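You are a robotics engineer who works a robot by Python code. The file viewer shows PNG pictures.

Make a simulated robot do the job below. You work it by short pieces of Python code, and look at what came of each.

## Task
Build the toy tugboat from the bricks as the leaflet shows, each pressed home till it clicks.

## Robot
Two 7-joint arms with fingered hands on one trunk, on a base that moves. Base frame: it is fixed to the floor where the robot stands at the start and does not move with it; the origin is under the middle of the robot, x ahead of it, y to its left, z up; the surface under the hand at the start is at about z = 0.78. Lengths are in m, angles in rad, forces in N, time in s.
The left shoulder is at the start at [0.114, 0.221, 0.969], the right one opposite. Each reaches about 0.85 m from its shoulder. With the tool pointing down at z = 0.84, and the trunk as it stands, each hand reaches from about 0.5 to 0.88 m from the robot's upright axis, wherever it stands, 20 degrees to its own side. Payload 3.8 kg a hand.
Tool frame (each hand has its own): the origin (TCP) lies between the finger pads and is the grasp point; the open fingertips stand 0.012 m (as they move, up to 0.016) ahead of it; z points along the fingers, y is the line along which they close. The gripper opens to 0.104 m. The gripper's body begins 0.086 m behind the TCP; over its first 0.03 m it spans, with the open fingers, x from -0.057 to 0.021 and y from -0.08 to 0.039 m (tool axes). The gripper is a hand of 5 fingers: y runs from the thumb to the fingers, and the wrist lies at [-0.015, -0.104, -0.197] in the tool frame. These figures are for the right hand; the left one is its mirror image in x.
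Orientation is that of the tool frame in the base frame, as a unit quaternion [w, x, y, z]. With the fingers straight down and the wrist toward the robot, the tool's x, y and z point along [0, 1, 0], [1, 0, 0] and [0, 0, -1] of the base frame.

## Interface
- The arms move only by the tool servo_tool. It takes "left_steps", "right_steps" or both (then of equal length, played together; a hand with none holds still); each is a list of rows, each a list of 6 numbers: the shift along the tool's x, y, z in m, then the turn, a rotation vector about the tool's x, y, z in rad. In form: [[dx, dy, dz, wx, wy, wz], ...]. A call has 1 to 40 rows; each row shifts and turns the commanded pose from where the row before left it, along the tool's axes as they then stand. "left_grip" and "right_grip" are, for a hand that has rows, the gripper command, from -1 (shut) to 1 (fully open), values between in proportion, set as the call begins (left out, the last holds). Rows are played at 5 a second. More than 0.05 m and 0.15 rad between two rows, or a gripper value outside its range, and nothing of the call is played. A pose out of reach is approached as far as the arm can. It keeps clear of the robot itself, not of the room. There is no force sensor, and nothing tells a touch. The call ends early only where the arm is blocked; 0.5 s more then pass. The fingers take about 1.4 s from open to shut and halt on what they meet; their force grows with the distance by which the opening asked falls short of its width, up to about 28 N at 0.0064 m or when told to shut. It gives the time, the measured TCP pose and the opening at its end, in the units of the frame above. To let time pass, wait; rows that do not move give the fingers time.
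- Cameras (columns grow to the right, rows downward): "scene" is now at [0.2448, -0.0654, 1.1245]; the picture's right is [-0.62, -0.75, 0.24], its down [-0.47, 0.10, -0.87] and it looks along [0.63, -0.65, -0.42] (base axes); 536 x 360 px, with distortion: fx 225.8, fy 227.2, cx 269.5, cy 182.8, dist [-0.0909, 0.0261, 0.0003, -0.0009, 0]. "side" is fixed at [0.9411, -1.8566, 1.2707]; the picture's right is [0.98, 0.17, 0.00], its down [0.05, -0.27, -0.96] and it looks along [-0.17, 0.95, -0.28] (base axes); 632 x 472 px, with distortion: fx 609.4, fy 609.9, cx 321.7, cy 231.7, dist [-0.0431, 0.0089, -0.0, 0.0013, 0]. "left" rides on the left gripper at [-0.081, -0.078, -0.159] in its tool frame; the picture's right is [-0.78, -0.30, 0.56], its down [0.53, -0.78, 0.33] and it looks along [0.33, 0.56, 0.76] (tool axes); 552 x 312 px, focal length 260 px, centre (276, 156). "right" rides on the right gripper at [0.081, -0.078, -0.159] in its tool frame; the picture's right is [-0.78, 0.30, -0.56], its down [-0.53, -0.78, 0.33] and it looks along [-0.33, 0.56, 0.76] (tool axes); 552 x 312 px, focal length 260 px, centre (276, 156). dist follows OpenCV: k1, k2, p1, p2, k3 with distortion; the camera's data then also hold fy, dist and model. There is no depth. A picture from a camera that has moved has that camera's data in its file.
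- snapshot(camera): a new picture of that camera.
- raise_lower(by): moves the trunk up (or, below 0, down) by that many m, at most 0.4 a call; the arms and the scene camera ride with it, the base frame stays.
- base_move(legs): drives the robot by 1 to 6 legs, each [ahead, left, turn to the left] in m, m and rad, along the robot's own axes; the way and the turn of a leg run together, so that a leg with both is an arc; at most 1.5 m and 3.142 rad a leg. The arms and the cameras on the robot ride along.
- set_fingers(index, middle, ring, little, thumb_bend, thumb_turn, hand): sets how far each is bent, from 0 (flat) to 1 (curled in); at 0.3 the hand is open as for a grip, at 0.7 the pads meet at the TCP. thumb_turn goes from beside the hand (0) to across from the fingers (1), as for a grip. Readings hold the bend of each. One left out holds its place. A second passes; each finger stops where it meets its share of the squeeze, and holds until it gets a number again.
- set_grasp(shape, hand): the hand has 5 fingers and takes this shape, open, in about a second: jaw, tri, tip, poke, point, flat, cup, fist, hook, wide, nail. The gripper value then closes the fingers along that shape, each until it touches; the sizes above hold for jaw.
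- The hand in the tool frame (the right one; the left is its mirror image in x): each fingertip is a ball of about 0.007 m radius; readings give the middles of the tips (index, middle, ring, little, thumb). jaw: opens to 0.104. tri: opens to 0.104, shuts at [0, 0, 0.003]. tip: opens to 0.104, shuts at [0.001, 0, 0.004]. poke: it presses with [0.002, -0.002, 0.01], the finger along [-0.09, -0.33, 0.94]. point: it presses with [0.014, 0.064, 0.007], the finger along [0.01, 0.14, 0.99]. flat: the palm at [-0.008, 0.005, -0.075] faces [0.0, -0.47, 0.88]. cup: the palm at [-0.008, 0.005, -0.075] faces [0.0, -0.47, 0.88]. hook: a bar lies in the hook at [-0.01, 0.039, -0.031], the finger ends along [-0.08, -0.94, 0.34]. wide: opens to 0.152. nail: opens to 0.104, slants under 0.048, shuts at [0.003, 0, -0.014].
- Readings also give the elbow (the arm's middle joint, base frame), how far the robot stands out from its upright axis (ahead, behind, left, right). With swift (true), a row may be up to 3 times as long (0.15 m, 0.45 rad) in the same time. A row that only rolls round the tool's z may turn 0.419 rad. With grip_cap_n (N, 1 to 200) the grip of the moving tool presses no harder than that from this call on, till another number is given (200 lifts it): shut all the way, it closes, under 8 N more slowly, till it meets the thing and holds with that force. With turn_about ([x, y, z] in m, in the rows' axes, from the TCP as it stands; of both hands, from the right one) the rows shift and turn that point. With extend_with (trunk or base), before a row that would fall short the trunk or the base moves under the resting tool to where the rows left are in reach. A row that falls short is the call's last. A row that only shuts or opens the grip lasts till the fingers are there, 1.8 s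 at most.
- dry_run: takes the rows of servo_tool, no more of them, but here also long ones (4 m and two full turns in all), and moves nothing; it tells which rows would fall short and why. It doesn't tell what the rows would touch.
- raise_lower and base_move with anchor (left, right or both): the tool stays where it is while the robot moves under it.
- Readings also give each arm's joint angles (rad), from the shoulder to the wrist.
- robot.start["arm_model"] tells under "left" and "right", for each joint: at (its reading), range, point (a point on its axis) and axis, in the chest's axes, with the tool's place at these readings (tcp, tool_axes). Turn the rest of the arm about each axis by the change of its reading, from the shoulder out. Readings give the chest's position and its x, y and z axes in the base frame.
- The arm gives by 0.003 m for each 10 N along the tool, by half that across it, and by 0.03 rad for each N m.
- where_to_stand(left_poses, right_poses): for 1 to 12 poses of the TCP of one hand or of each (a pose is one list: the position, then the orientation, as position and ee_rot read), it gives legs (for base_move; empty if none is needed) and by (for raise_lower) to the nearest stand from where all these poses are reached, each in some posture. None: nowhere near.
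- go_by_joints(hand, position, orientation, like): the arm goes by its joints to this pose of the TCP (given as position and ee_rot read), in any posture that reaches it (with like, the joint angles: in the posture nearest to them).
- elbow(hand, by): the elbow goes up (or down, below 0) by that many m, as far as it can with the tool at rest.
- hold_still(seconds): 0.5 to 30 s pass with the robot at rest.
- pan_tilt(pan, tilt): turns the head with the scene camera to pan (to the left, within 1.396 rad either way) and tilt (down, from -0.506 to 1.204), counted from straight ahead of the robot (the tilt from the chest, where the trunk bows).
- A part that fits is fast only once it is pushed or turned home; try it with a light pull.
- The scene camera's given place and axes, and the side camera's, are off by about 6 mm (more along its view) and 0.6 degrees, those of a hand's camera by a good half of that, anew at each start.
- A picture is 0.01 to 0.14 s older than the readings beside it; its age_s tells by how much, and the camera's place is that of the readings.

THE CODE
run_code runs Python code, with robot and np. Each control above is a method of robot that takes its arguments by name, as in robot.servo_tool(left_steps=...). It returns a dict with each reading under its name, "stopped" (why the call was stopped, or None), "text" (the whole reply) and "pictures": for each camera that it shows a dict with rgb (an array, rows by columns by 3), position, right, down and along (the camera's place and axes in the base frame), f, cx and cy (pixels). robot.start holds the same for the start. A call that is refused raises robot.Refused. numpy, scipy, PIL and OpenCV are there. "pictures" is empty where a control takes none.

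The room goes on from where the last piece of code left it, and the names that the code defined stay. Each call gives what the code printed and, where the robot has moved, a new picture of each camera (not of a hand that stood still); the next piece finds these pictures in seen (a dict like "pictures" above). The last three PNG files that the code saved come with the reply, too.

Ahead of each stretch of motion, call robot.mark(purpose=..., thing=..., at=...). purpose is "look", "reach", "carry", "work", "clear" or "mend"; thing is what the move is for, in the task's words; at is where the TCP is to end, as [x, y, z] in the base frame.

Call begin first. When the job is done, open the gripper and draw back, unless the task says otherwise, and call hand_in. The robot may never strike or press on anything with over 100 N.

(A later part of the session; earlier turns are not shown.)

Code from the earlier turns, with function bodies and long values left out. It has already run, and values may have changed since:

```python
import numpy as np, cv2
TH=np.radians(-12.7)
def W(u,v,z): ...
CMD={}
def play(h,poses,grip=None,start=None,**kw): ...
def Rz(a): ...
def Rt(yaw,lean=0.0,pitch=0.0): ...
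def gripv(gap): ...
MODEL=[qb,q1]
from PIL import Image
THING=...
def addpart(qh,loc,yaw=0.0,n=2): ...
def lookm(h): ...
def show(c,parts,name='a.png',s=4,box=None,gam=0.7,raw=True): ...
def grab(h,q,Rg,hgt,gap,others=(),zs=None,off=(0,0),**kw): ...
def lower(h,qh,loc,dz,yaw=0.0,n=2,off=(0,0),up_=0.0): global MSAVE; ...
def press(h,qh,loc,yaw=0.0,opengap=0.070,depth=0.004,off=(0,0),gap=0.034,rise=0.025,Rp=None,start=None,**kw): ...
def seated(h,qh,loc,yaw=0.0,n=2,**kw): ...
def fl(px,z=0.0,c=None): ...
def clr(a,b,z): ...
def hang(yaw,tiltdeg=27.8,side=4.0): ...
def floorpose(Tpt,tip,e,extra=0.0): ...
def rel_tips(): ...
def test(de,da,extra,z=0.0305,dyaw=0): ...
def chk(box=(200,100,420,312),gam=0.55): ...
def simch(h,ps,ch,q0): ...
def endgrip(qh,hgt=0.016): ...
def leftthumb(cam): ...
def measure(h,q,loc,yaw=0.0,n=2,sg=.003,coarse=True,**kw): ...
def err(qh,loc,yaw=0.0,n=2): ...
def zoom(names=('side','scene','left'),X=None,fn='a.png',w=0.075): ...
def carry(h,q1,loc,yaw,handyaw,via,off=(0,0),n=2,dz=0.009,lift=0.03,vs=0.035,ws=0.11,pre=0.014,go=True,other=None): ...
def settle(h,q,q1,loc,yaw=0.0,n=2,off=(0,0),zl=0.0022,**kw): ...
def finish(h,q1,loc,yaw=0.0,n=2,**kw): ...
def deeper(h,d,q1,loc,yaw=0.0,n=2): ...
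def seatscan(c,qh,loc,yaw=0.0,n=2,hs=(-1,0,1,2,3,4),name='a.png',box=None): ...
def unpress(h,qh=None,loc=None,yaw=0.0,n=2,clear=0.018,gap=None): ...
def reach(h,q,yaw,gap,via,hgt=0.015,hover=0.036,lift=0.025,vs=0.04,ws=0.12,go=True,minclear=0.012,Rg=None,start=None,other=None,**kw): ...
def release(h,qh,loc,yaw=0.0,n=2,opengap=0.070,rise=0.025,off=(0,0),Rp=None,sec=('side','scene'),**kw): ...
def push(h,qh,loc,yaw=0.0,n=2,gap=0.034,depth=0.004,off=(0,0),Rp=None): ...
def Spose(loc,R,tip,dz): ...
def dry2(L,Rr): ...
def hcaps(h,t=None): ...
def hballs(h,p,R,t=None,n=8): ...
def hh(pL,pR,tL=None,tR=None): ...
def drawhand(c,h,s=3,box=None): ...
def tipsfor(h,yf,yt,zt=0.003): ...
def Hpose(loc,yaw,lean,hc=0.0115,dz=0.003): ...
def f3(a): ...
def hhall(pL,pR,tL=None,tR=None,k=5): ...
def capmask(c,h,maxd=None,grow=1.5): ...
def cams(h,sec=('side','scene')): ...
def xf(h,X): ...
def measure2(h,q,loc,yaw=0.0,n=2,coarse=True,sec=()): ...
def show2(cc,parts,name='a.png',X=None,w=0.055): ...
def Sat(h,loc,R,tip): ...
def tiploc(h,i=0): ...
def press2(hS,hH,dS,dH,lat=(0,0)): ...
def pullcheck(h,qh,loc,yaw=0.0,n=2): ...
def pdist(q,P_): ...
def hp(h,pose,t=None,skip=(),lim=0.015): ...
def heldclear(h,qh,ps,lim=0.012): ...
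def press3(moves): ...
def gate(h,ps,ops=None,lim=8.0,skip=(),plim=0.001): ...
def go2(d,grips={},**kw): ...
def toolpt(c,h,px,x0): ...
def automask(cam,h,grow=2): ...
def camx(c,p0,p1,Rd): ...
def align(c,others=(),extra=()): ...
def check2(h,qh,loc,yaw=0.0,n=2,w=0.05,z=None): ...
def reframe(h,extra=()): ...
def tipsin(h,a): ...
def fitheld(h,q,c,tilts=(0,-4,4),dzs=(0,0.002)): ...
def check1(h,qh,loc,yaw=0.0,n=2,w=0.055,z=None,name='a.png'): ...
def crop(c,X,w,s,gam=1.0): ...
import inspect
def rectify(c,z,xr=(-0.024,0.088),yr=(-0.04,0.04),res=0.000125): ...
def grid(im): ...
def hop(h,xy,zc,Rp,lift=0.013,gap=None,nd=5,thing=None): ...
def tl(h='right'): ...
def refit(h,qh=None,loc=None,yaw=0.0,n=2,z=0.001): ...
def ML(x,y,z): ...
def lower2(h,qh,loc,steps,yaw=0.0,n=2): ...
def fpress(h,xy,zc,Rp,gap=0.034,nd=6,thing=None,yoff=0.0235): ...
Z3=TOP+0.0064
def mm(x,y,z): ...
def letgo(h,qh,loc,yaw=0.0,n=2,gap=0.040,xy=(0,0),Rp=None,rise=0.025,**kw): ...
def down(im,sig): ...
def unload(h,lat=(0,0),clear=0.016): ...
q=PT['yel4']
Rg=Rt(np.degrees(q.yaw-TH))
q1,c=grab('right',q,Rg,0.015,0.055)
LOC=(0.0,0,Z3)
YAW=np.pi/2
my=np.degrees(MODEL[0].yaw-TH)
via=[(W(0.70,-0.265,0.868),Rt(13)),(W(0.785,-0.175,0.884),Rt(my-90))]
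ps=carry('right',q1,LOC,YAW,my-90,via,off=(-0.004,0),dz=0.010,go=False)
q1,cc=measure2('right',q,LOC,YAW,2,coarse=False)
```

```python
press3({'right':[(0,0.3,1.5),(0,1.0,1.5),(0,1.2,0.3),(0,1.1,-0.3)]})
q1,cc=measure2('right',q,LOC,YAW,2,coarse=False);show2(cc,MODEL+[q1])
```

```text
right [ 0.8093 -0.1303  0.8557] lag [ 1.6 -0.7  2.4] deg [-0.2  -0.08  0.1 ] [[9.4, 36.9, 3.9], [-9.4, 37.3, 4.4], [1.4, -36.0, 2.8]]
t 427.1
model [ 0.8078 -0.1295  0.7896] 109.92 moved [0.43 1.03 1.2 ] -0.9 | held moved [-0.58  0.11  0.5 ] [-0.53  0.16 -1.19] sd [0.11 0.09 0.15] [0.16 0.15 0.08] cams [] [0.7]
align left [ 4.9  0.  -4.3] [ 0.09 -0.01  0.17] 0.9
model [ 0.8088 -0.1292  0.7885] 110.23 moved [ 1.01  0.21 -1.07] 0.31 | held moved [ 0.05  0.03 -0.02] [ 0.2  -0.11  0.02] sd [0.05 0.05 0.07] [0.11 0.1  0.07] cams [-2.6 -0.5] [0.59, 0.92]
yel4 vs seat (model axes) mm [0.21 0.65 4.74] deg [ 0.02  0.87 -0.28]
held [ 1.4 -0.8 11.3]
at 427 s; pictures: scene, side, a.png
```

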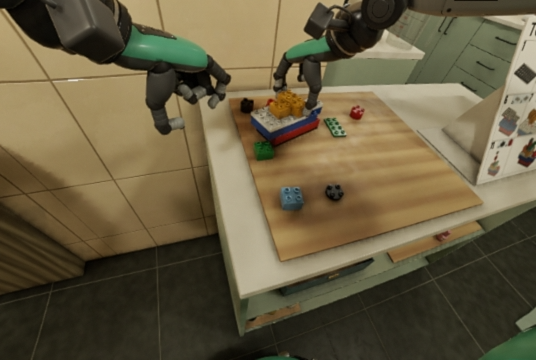

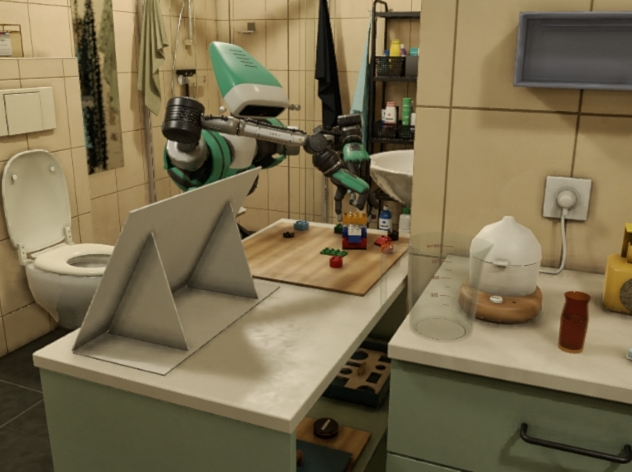

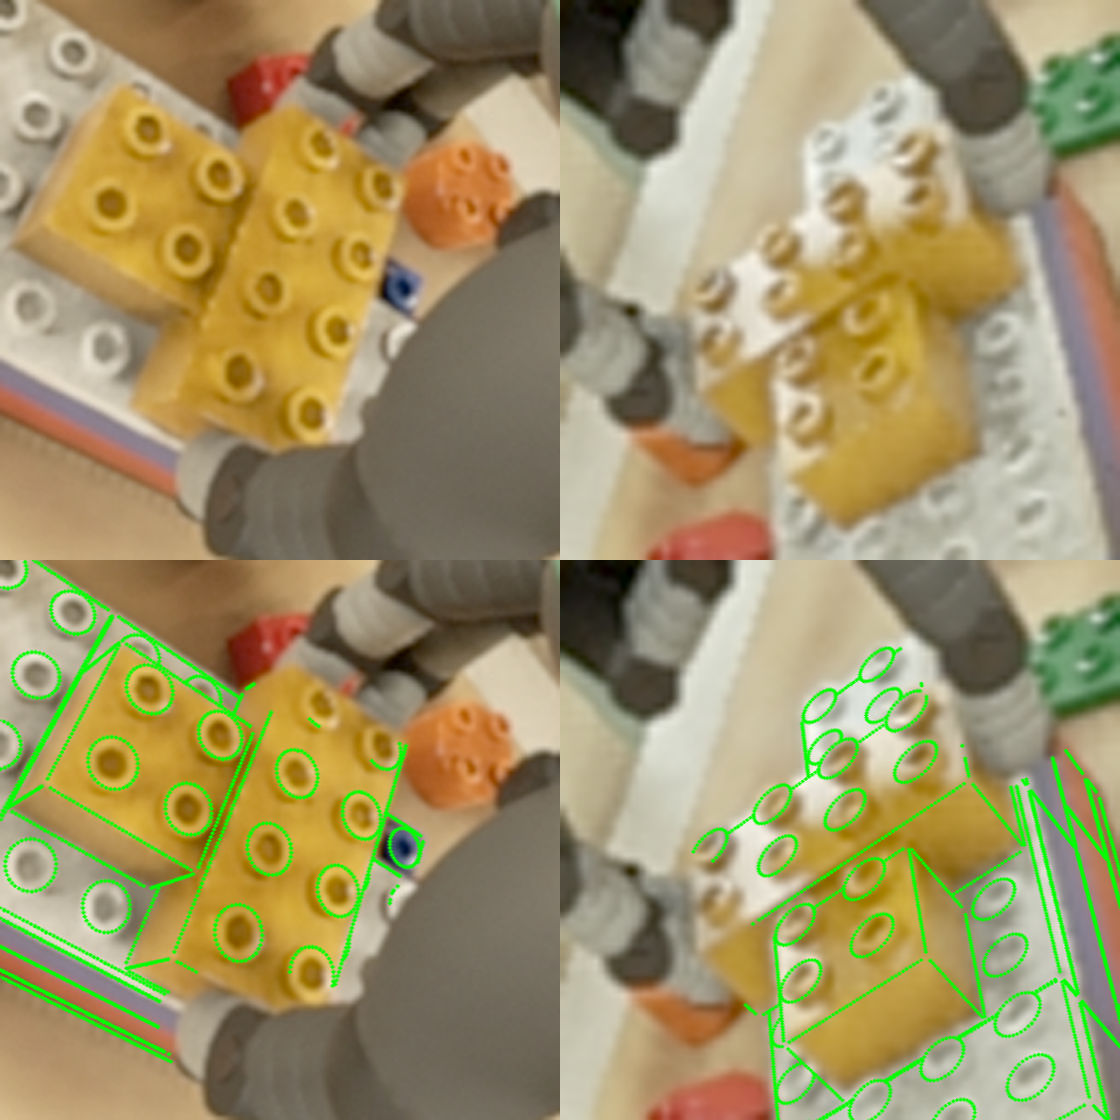

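```python
for k in range(2): q1,cc=measure2('right',q,LOC,YAW,2,coarse=False)
show2(cc,MODEL+[q1],w=0.045);b=MODEL[0];zt2=Z3+0.0192+0.0044
iR,xs,ys=rectify(cc[0],zt2,xr=(-0.032,0.064));iL,_,_=rectify(cc[1],zt2,xr=(-0.032,0.064))
Image.fromarray(np.hstack([grid(iR),grid(iL)])).save('b.png')
for c_ in cc: r_=b.R.T@(ML(0,0,zt2)-c_['position']);print(r_/r_[2])
```

```text
model [ 0.8088 -0.1292  0.7885] 110.27 moved [ 0.04  0.01 -0.03] 0.04 | held moved [ 0.03 -0.05 -0.08] [-0.17  0.06 -0.01] sd [0.1  0.07 0.13] [0.13 0.13 0.07] cams [] [0.59]
align left [ 4.  -0.3 -3.3] [ 0.1  -0.03 -0.16] 0.81
model [ 0.8088 -0.1292  0.7885] 110.27 moved [-0.01 -0.    0.  ] -0.0 | held moved [ 0.02  0.04 -0.  ] [ 0.21 -0.05  0.02] sd [0.06 0.05 0.07] [0.11 0.1  0.07] cams [0.  0.1] [0.59, 0.83]
yel4 vs seat (model axes) mm [0.19 0.64 4.69] deg [ 0.02  0.83 -0.31]
held [ 1.4 -0.8 11.4]
model [ 0.8088 -0.1292  0.7885] 110.27 moved [ 0.    0.   -0.01] 0.0 | held moved [-0.05 -0.04  0.02] [-0.24  0.11 -0.05] sd [0.1  0.07 0.13] [0.13 0.12 0.07] cams [] [0.58]
align left [ 4.  -0.3 -3.3] [ 0.1  -0.02 -0.17] 0.84
model [ 0.8088 -0.1292  0.7885] 110.27 moved [-0. -0. -0.] -0.0 | held moved [ 0.11  0.01 -0.1 ] [ 0.18 -0.13  0.06] sd [0.05 0.05 0.07] [0.11 0.1  0.06] cams [0.  0.1] [0.58, 0.86]
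yel4 vs seat (model axes) mm [0.13 0.61 4.62] deg [ 0.02  0.88 -0.3 ]
held [ 1.3 -0.7 11.5]
[0.5386 0.5102 1.    ]
[1.6417 0.611  1.    ]
at 427 s; pictures: a.png, b.png
```

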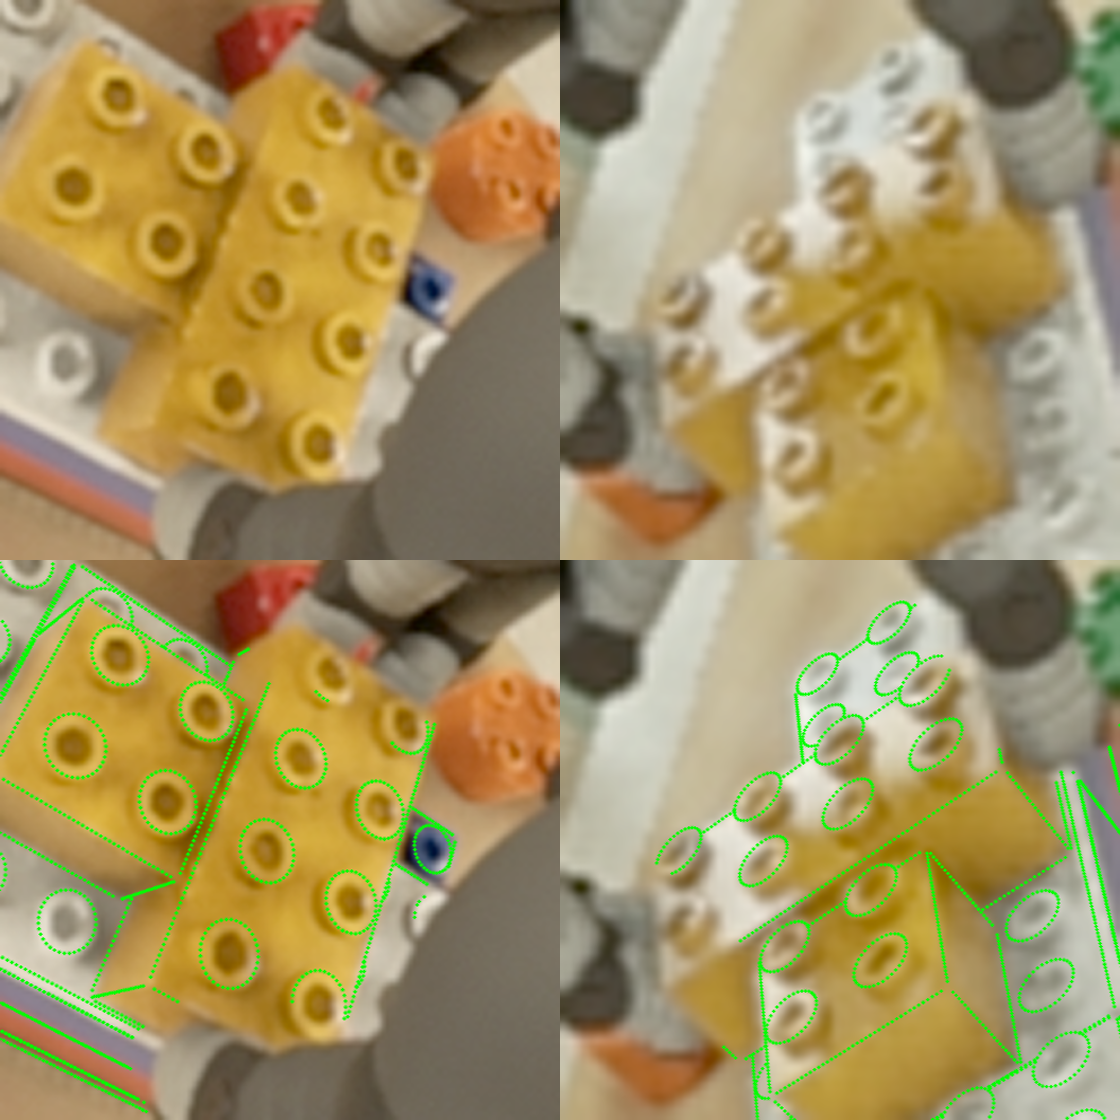

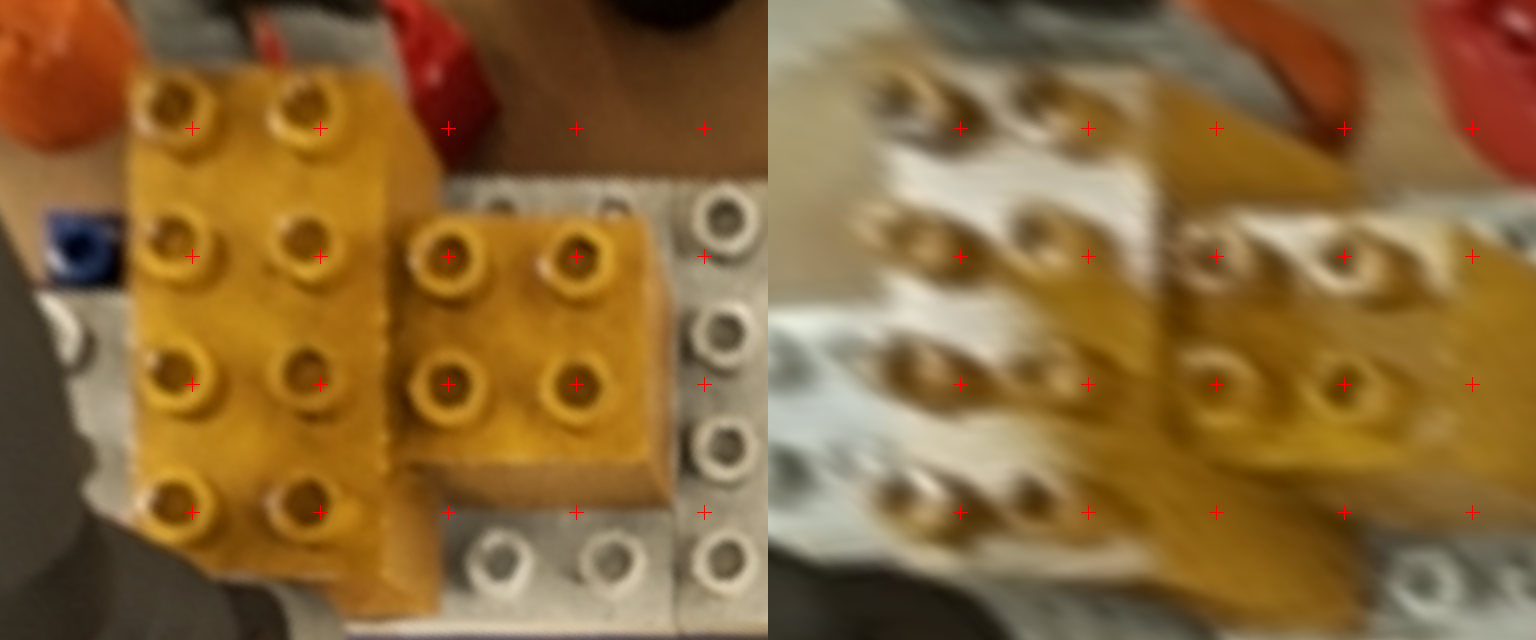

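```python
press3({'right':[(-0.1,0.0,0.6),(-0.25,-0.55,0.3),(-0.25,-0.55,-0.8)]})
q1,cc=measure2('right',q,LOC,YAW,2,coarse=False);q1,cc=measure2('right',q,LOC,YAW,2,coarse=False);show2(cc,MODEL+[q1],w=0.045)
```

```text
right [ 0.8092 -0.131   0.8555] lag [1.4 0.3 2.9] deg [-0.18 -0.11  0.03] [[9.4, 36.9, 3.9], [-9.4, 37.3, 4.4], [0.3, -36.1, 2.7]]
t 428.1
model [ 0.8087 -0.1298  0.7883] 110.28 moved [-0.09 -0.52 -0.17] 0.01 | held moved [-0.04  0.06  0.2 ] [-0.08  0.11  0.14] sd [0.09 0.07 0.12] [0.12 0.12 0.07] cams [] [0.61]
align left [ 3.6  0.  -3.1] [ 0.09 -0.03 -0.11] 0.77
model [ 0.8087 -0.1298  0.7883] 110.28 moved [-0. -0.  0.] -0.0 | held moved [ 0.17 -0.02 -0.17] [ 0.23 -0.16  0.08] sd [0.06 0.05 0.07] [0.11 0.1  0.07] cams [0.1 0.1] [0.61, 0.78]
yel4 vs seat (model axes) mm [0.08 0.53 4.56] deg [-0.12  0.75 -0.16]
held [ 1.4 -0.6 11.4]
model [ 0.8087 -0.1298  0.7883] 110.28 moved [-0.03 -0.    0.04] -0.0 | held moved [-0.14  0.01  0.13] [-0.22  0.15 -0.05] sd [0.1  0.07 0.13] [0.12 0.12 0.07] cams [] [0.56]
align left [ 3.6  0.  -3.1] [ 0.1  -0.01 -0.09] 0.8
model [ 0.8087 -0.1298  0.7883] 110.28 moved [ 0.03  0.   -0.04] 0.0 | held moved [ 0.13  0.   -0.11] [ 0.21 -0.16  0.07] sd [0.06 0.05 0.07] [0.11 0.1  0.07] cams [-0.   0.1] [0.56, 0.81]
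yel4 vs seat (model axes) mm [0.09 0.55 4.59] deg [-0.13  0.76 -0.15]
held [ 1.4 -0.6 11.4]
at 428 s; pictures: scene, side, a.png
```

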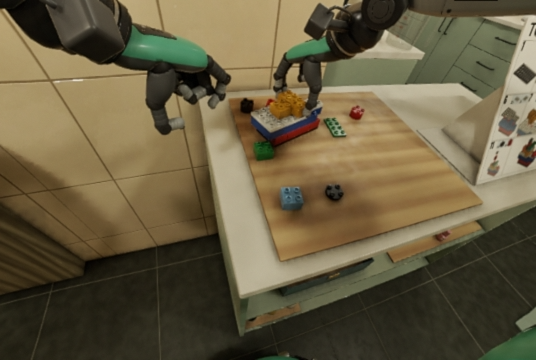

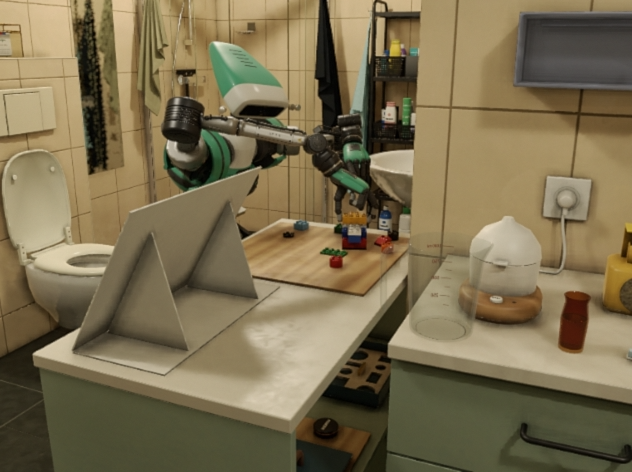

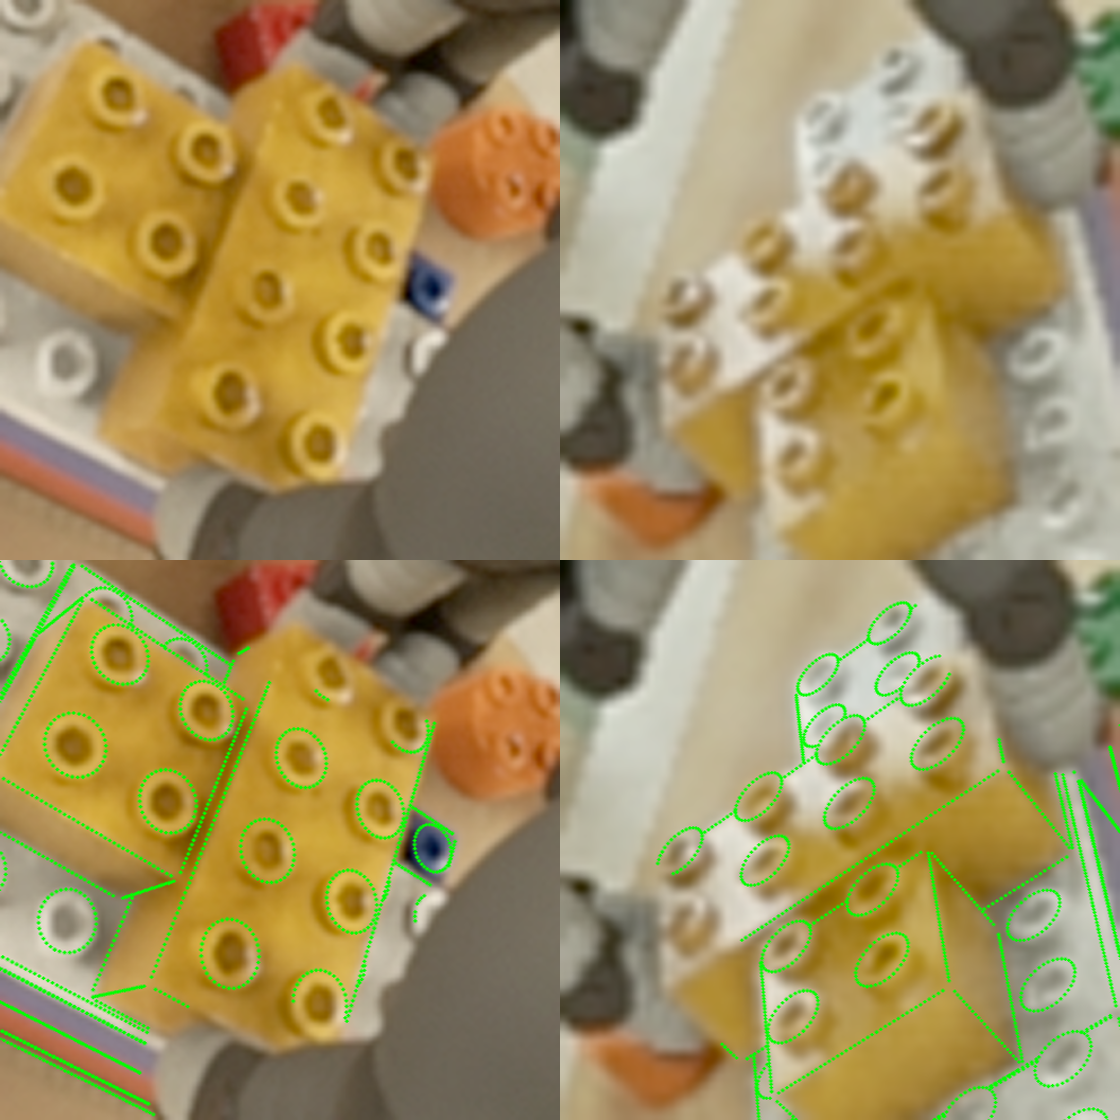

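```python
st=CMD['right'];b=MODEL[0];Rp=Rt(np.degrees(b.yaw-TH)-90);top=b.p[2]+Z3+0.0192
pc=ML(0,0,0);pc[2]=top+0.025;p0=st[0];dz=pc[2]-p0[2]
robot.mark(purpose='work',thing=THING['yel4'],at=[float(pc[0]),float(pc[1]),float(top+0.014)])
play('right',[(p0,st[1]),(p0+[0,0,0.12*dz],st[1]),(p0+[0,0,0.6*dz],st[1]),(pc,Rp)],gripv(0.072),start=st)
cc=check1('right',q1,LOC,YAW,2,z=0.003,w=0.045);cc=check2('right',q1,LOC,YAW,2,w=0.045)
b=MODEL[0];iR,xs,ys=rectify(cc[0],zt2,xr=(-0.032,0.064));iL,_,_=rectify(cc[1],zt2,xr=(-0.032,0.064))
Image.fromarray(np.hstack([grid(iR),grid(iL)])).save('b.png')
```

```text
right at [ 0.8094 -0.1289  0.8871] err mm [0.7 0.9 3.4] deg [ 0.1  -0.05  0.28] gap 0.0715 t 430.1
model [ 0.8079 -0.1302  0.7882] 110.14 moved [ 0.16  0.02 -0.69] -0.02 | held moved [-0.01 -0.12  0.41] [-0.4  -0.33 -0.01] sd [0.07 0.06 0.11] [0.11 0.11 0.06] cams [] [0.61]
yel4 vs seat (model axes) mm [-0.16  0.18  4.1 ] deg [-0.17  0.49  0.01]
align left [ 4.4  0.6 -3.1] [ 0.14 -0.01  0.09] 0.97
model [ 0.8079 -0.1302  0.7882] 110.14 moved [ 0.02 -0.01 -0.02] 0.03 | held moved [-0.19  0.11  0.28] [ 0.15  0.17 -0.04] sd [0.04 0.03 0.05] [0.09 0.07 0.05] cams [-0.  0.] [0.62, 0.98]
yel4 vs seat (model axes) mm [0.05 0.35 4.41] deg [-0.06  0.29 -0.05]
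at 430 s; pictures: scene, right, side, a.png, b.png
```

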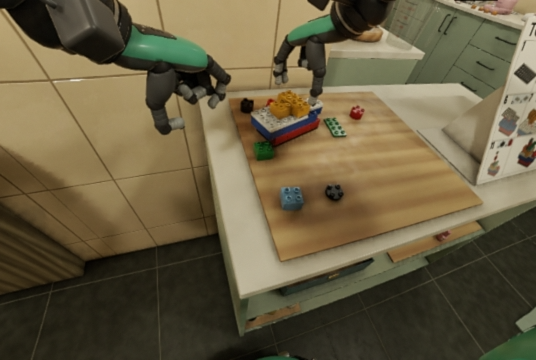

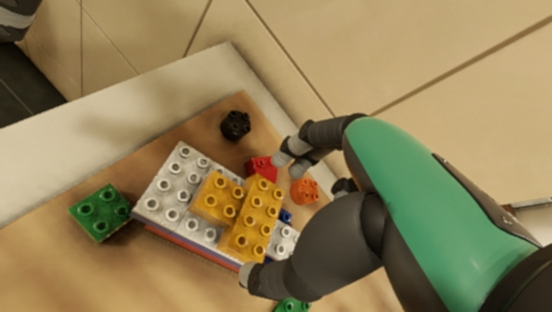

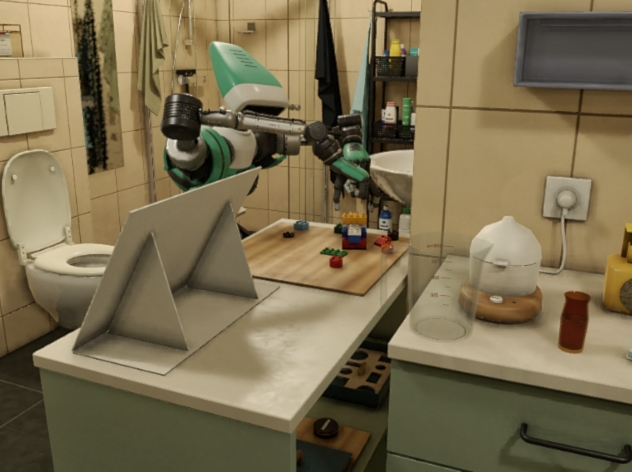

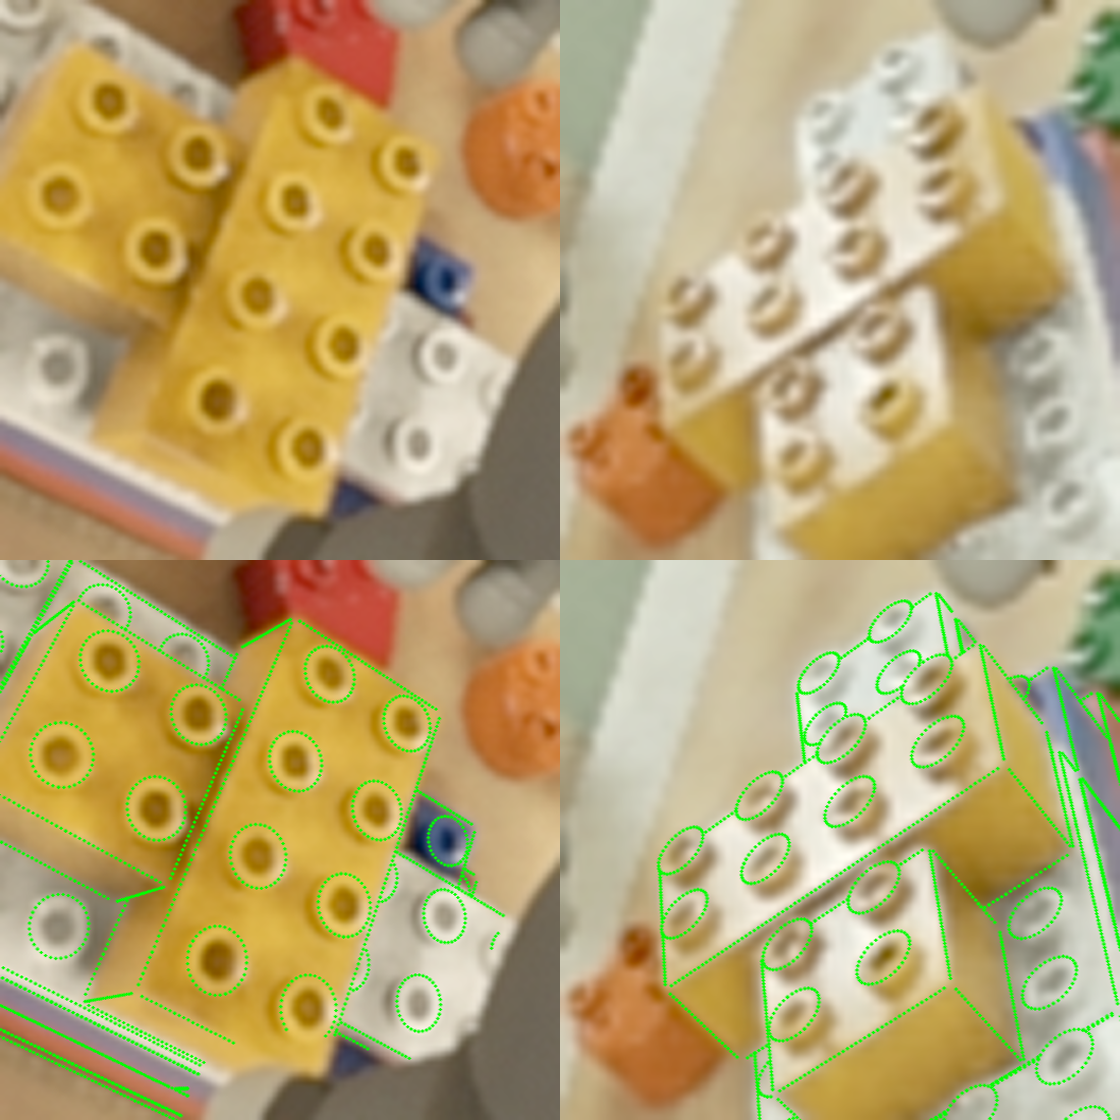

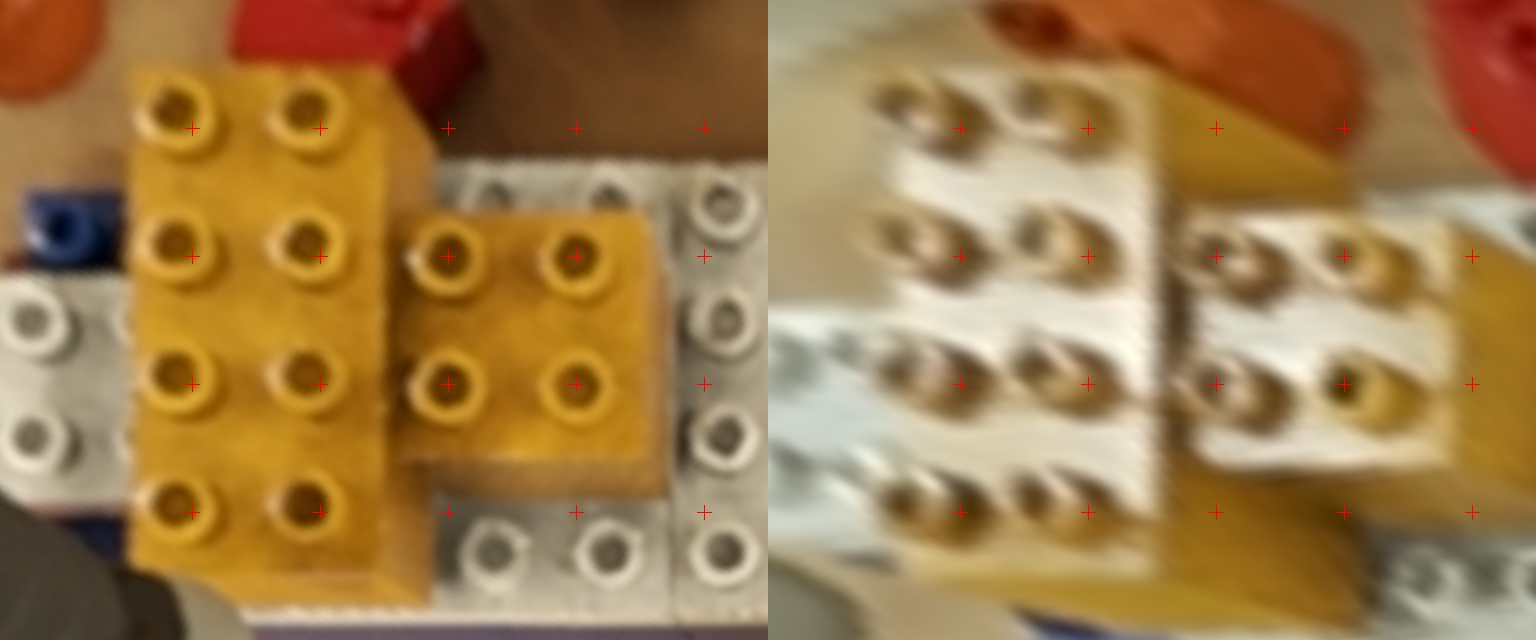

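```python
c=push('right',q1,LOC,YAW,2,0.034,0.0,(0,-0.0005),Rp);tl()
cc=check1('right',q1,LOC,YAW,2,z=0.001,w=0.045,name='b.png')
```

```text
right at [ 0.8087 -0.1283  0.8741] err mm [ 0.3  1.8 16.7] deg [ 0.26 -1.44  0.28] gap 0.033 t 432.4
pressed: TCP over seated top 17.4 mm, lag 17.4 [[8.0, 22.4, 3.1], [-9.3, 23.1, 2.5], [0.3, -23.9, 2.8]]
seat scan [(-1, 0.63), (0, 0.621), (1, 0.614), (2, 0.613), (3, 0.618), (4, 0.627)]
0 [  9.6 -22.2  83.9]
1 [ -7.7 -22.9  84.6]
4 [ 1.8 24.1 83.2]
model [ 0.8084 -0.1306  0.7895] 110.45 moved [ 0.03 -0.01 -0.12] -0.0 | held moved [ 0.46 -0.    0.75] [-2.83  1.19 -0.16] sd [0.1  0.08 0.16] [0.17 0.15 0.09] cams [] [0.64]
yel4 vs seat (model axes) mm [-0.51 -0.05  1.88] deg [ 2.1   2.23 -0.16]
at 432 s; pictures: scene, right, side, a.png, b.png
```

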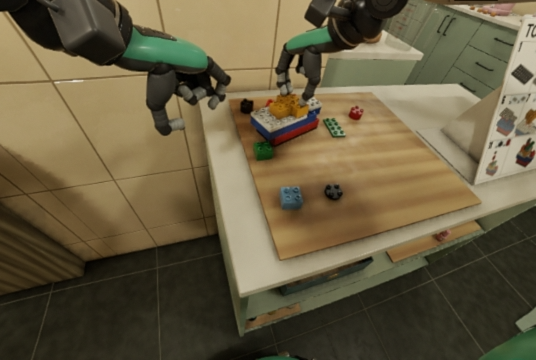

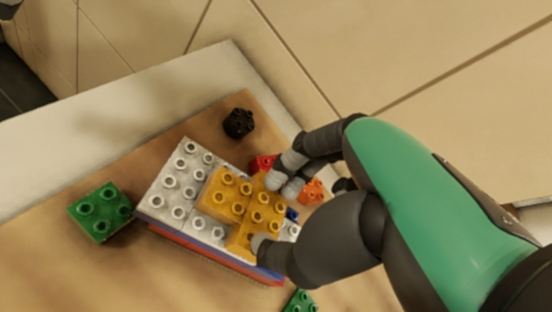

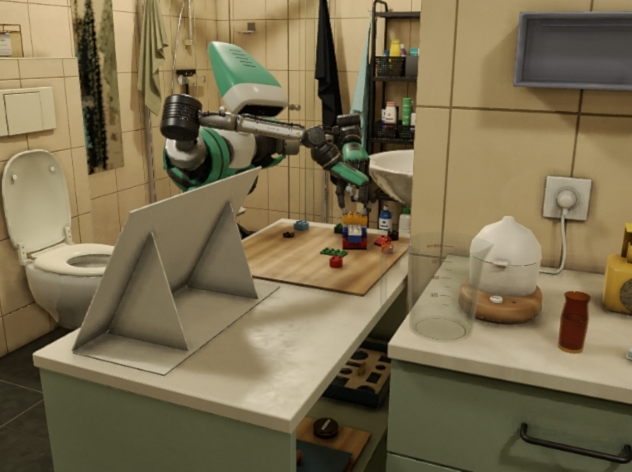

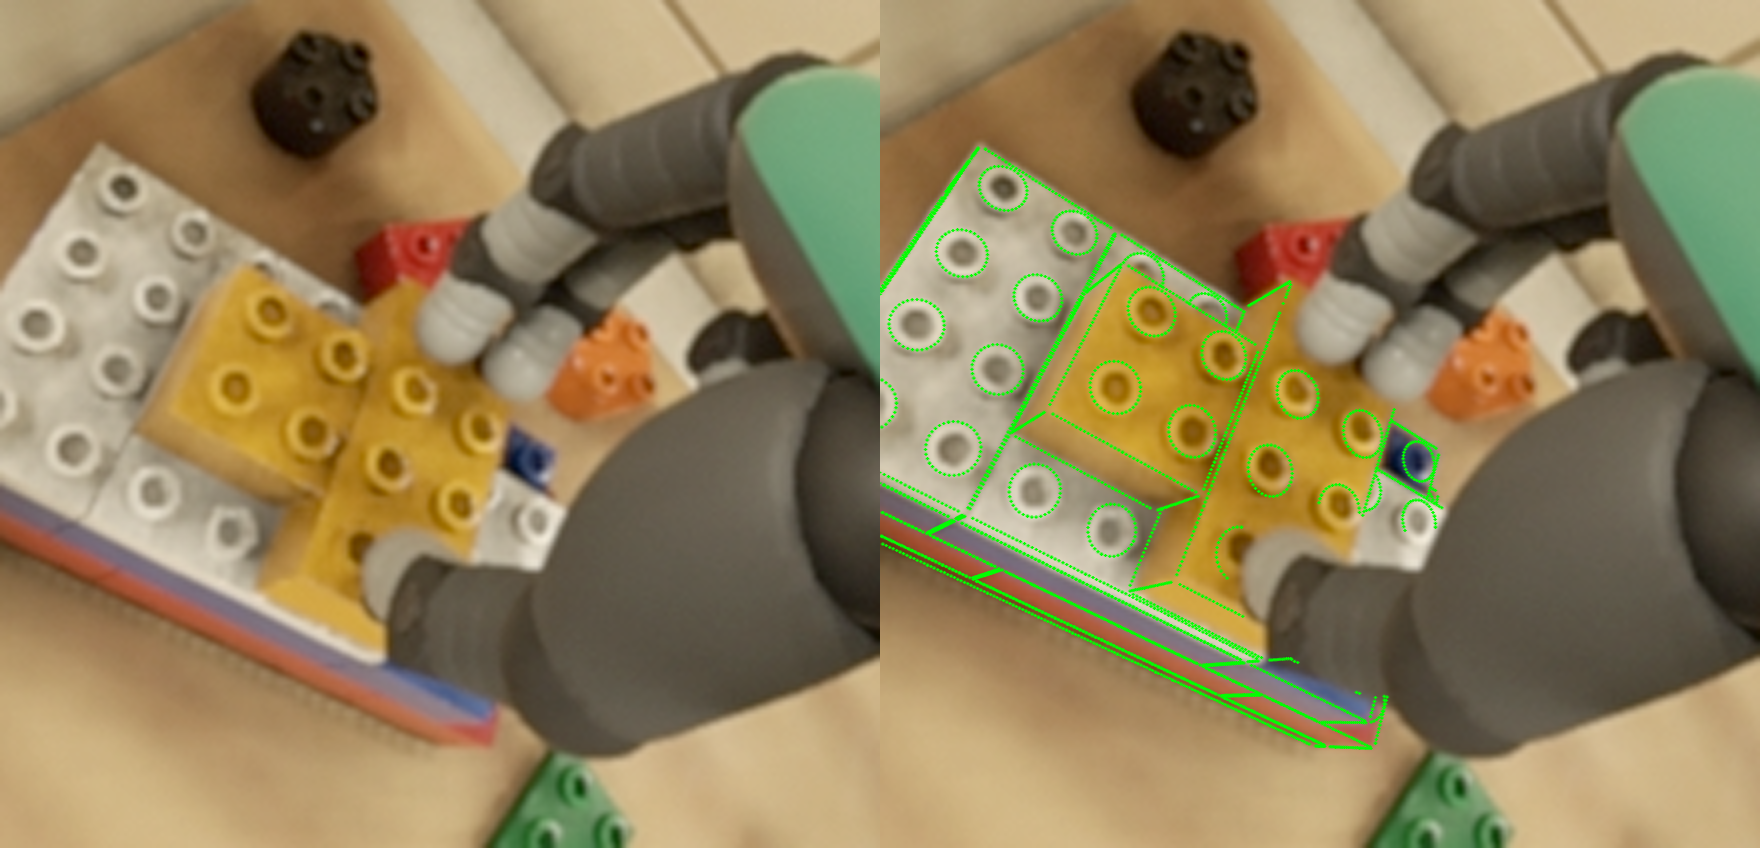

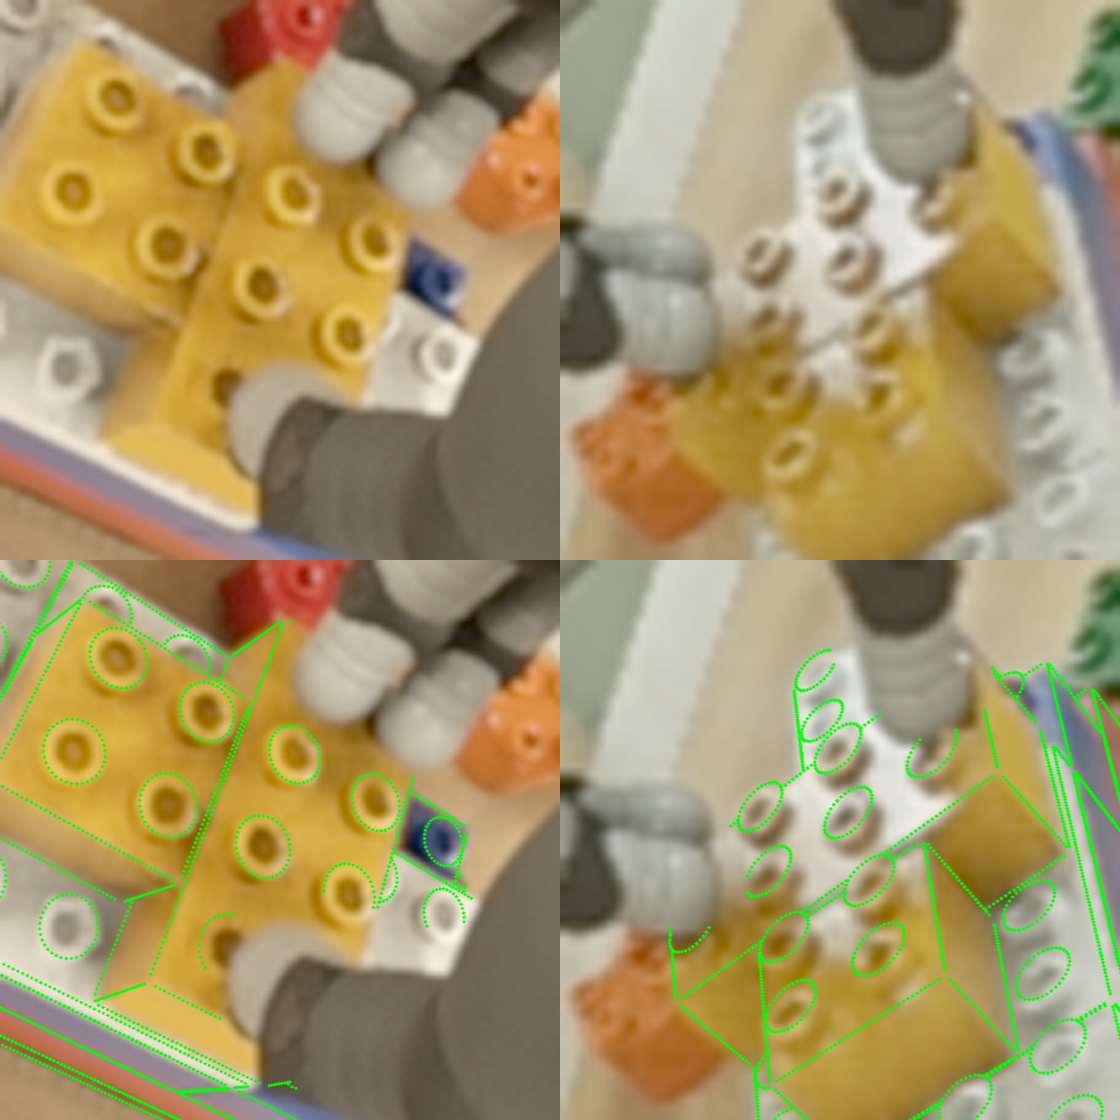

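```python
st=CMD['right'];ya=np.degrees(MODEL[0].yaw-TH)-90
play('right',[(st[0]+mm(-0.7,0,-0.5),Rt(ya,0,-1.8)),(st[0]+mm(-1.4,0,-1.2),Rt(ya,0,-3.6)),(st[0]+mm(-1.8,0,-1.5),Rt(ya,0,-4.8)),(st[0]+mm(-1.8,0,-1.5),Rt(ya,0,-4.8))],start=st);tl()
c=lookm('right');seatscan(c,q1,LOC,YAW,2)
cc=check1('right',q1,LOC,YAW,2,z=0.001,w=0.045,name='b.png')
```

```text
right at [ 0.8087 -0.1274  0.8731] err mm [-0.3  4.3 17.2] deg [-0.3  -0.42  0.1 ] gap 0.0356 t 433.8
0 [  9.  -27.   79.7]
1 [ -7.7 -27.7  80.5]
4 [-0.6 24.3 77.4]
seat scan [(-1, 0.606), (0, 0.58), (1, 0.592), (2, 0.618), (3, 0.627), (4, 0.631)]
model [ 0.8105 -0.1316  0.7886] 110.6 moved [-0.02 -0.01  0.17] 0.05 | held moved [ 0.57 -0.35 -1.49] [ 0.42 -0.89  0.16] sd [0.11 0.09 0.16] [0.15 0.14 0.09] cams [] [0.63]
yel4 vs seat (model axes) mm [-0.51 -0.6  -0.66] deg [-0.98 -0.08  0.11]
at 434 s; pictures: scene, right, side, a.png, b.png
```

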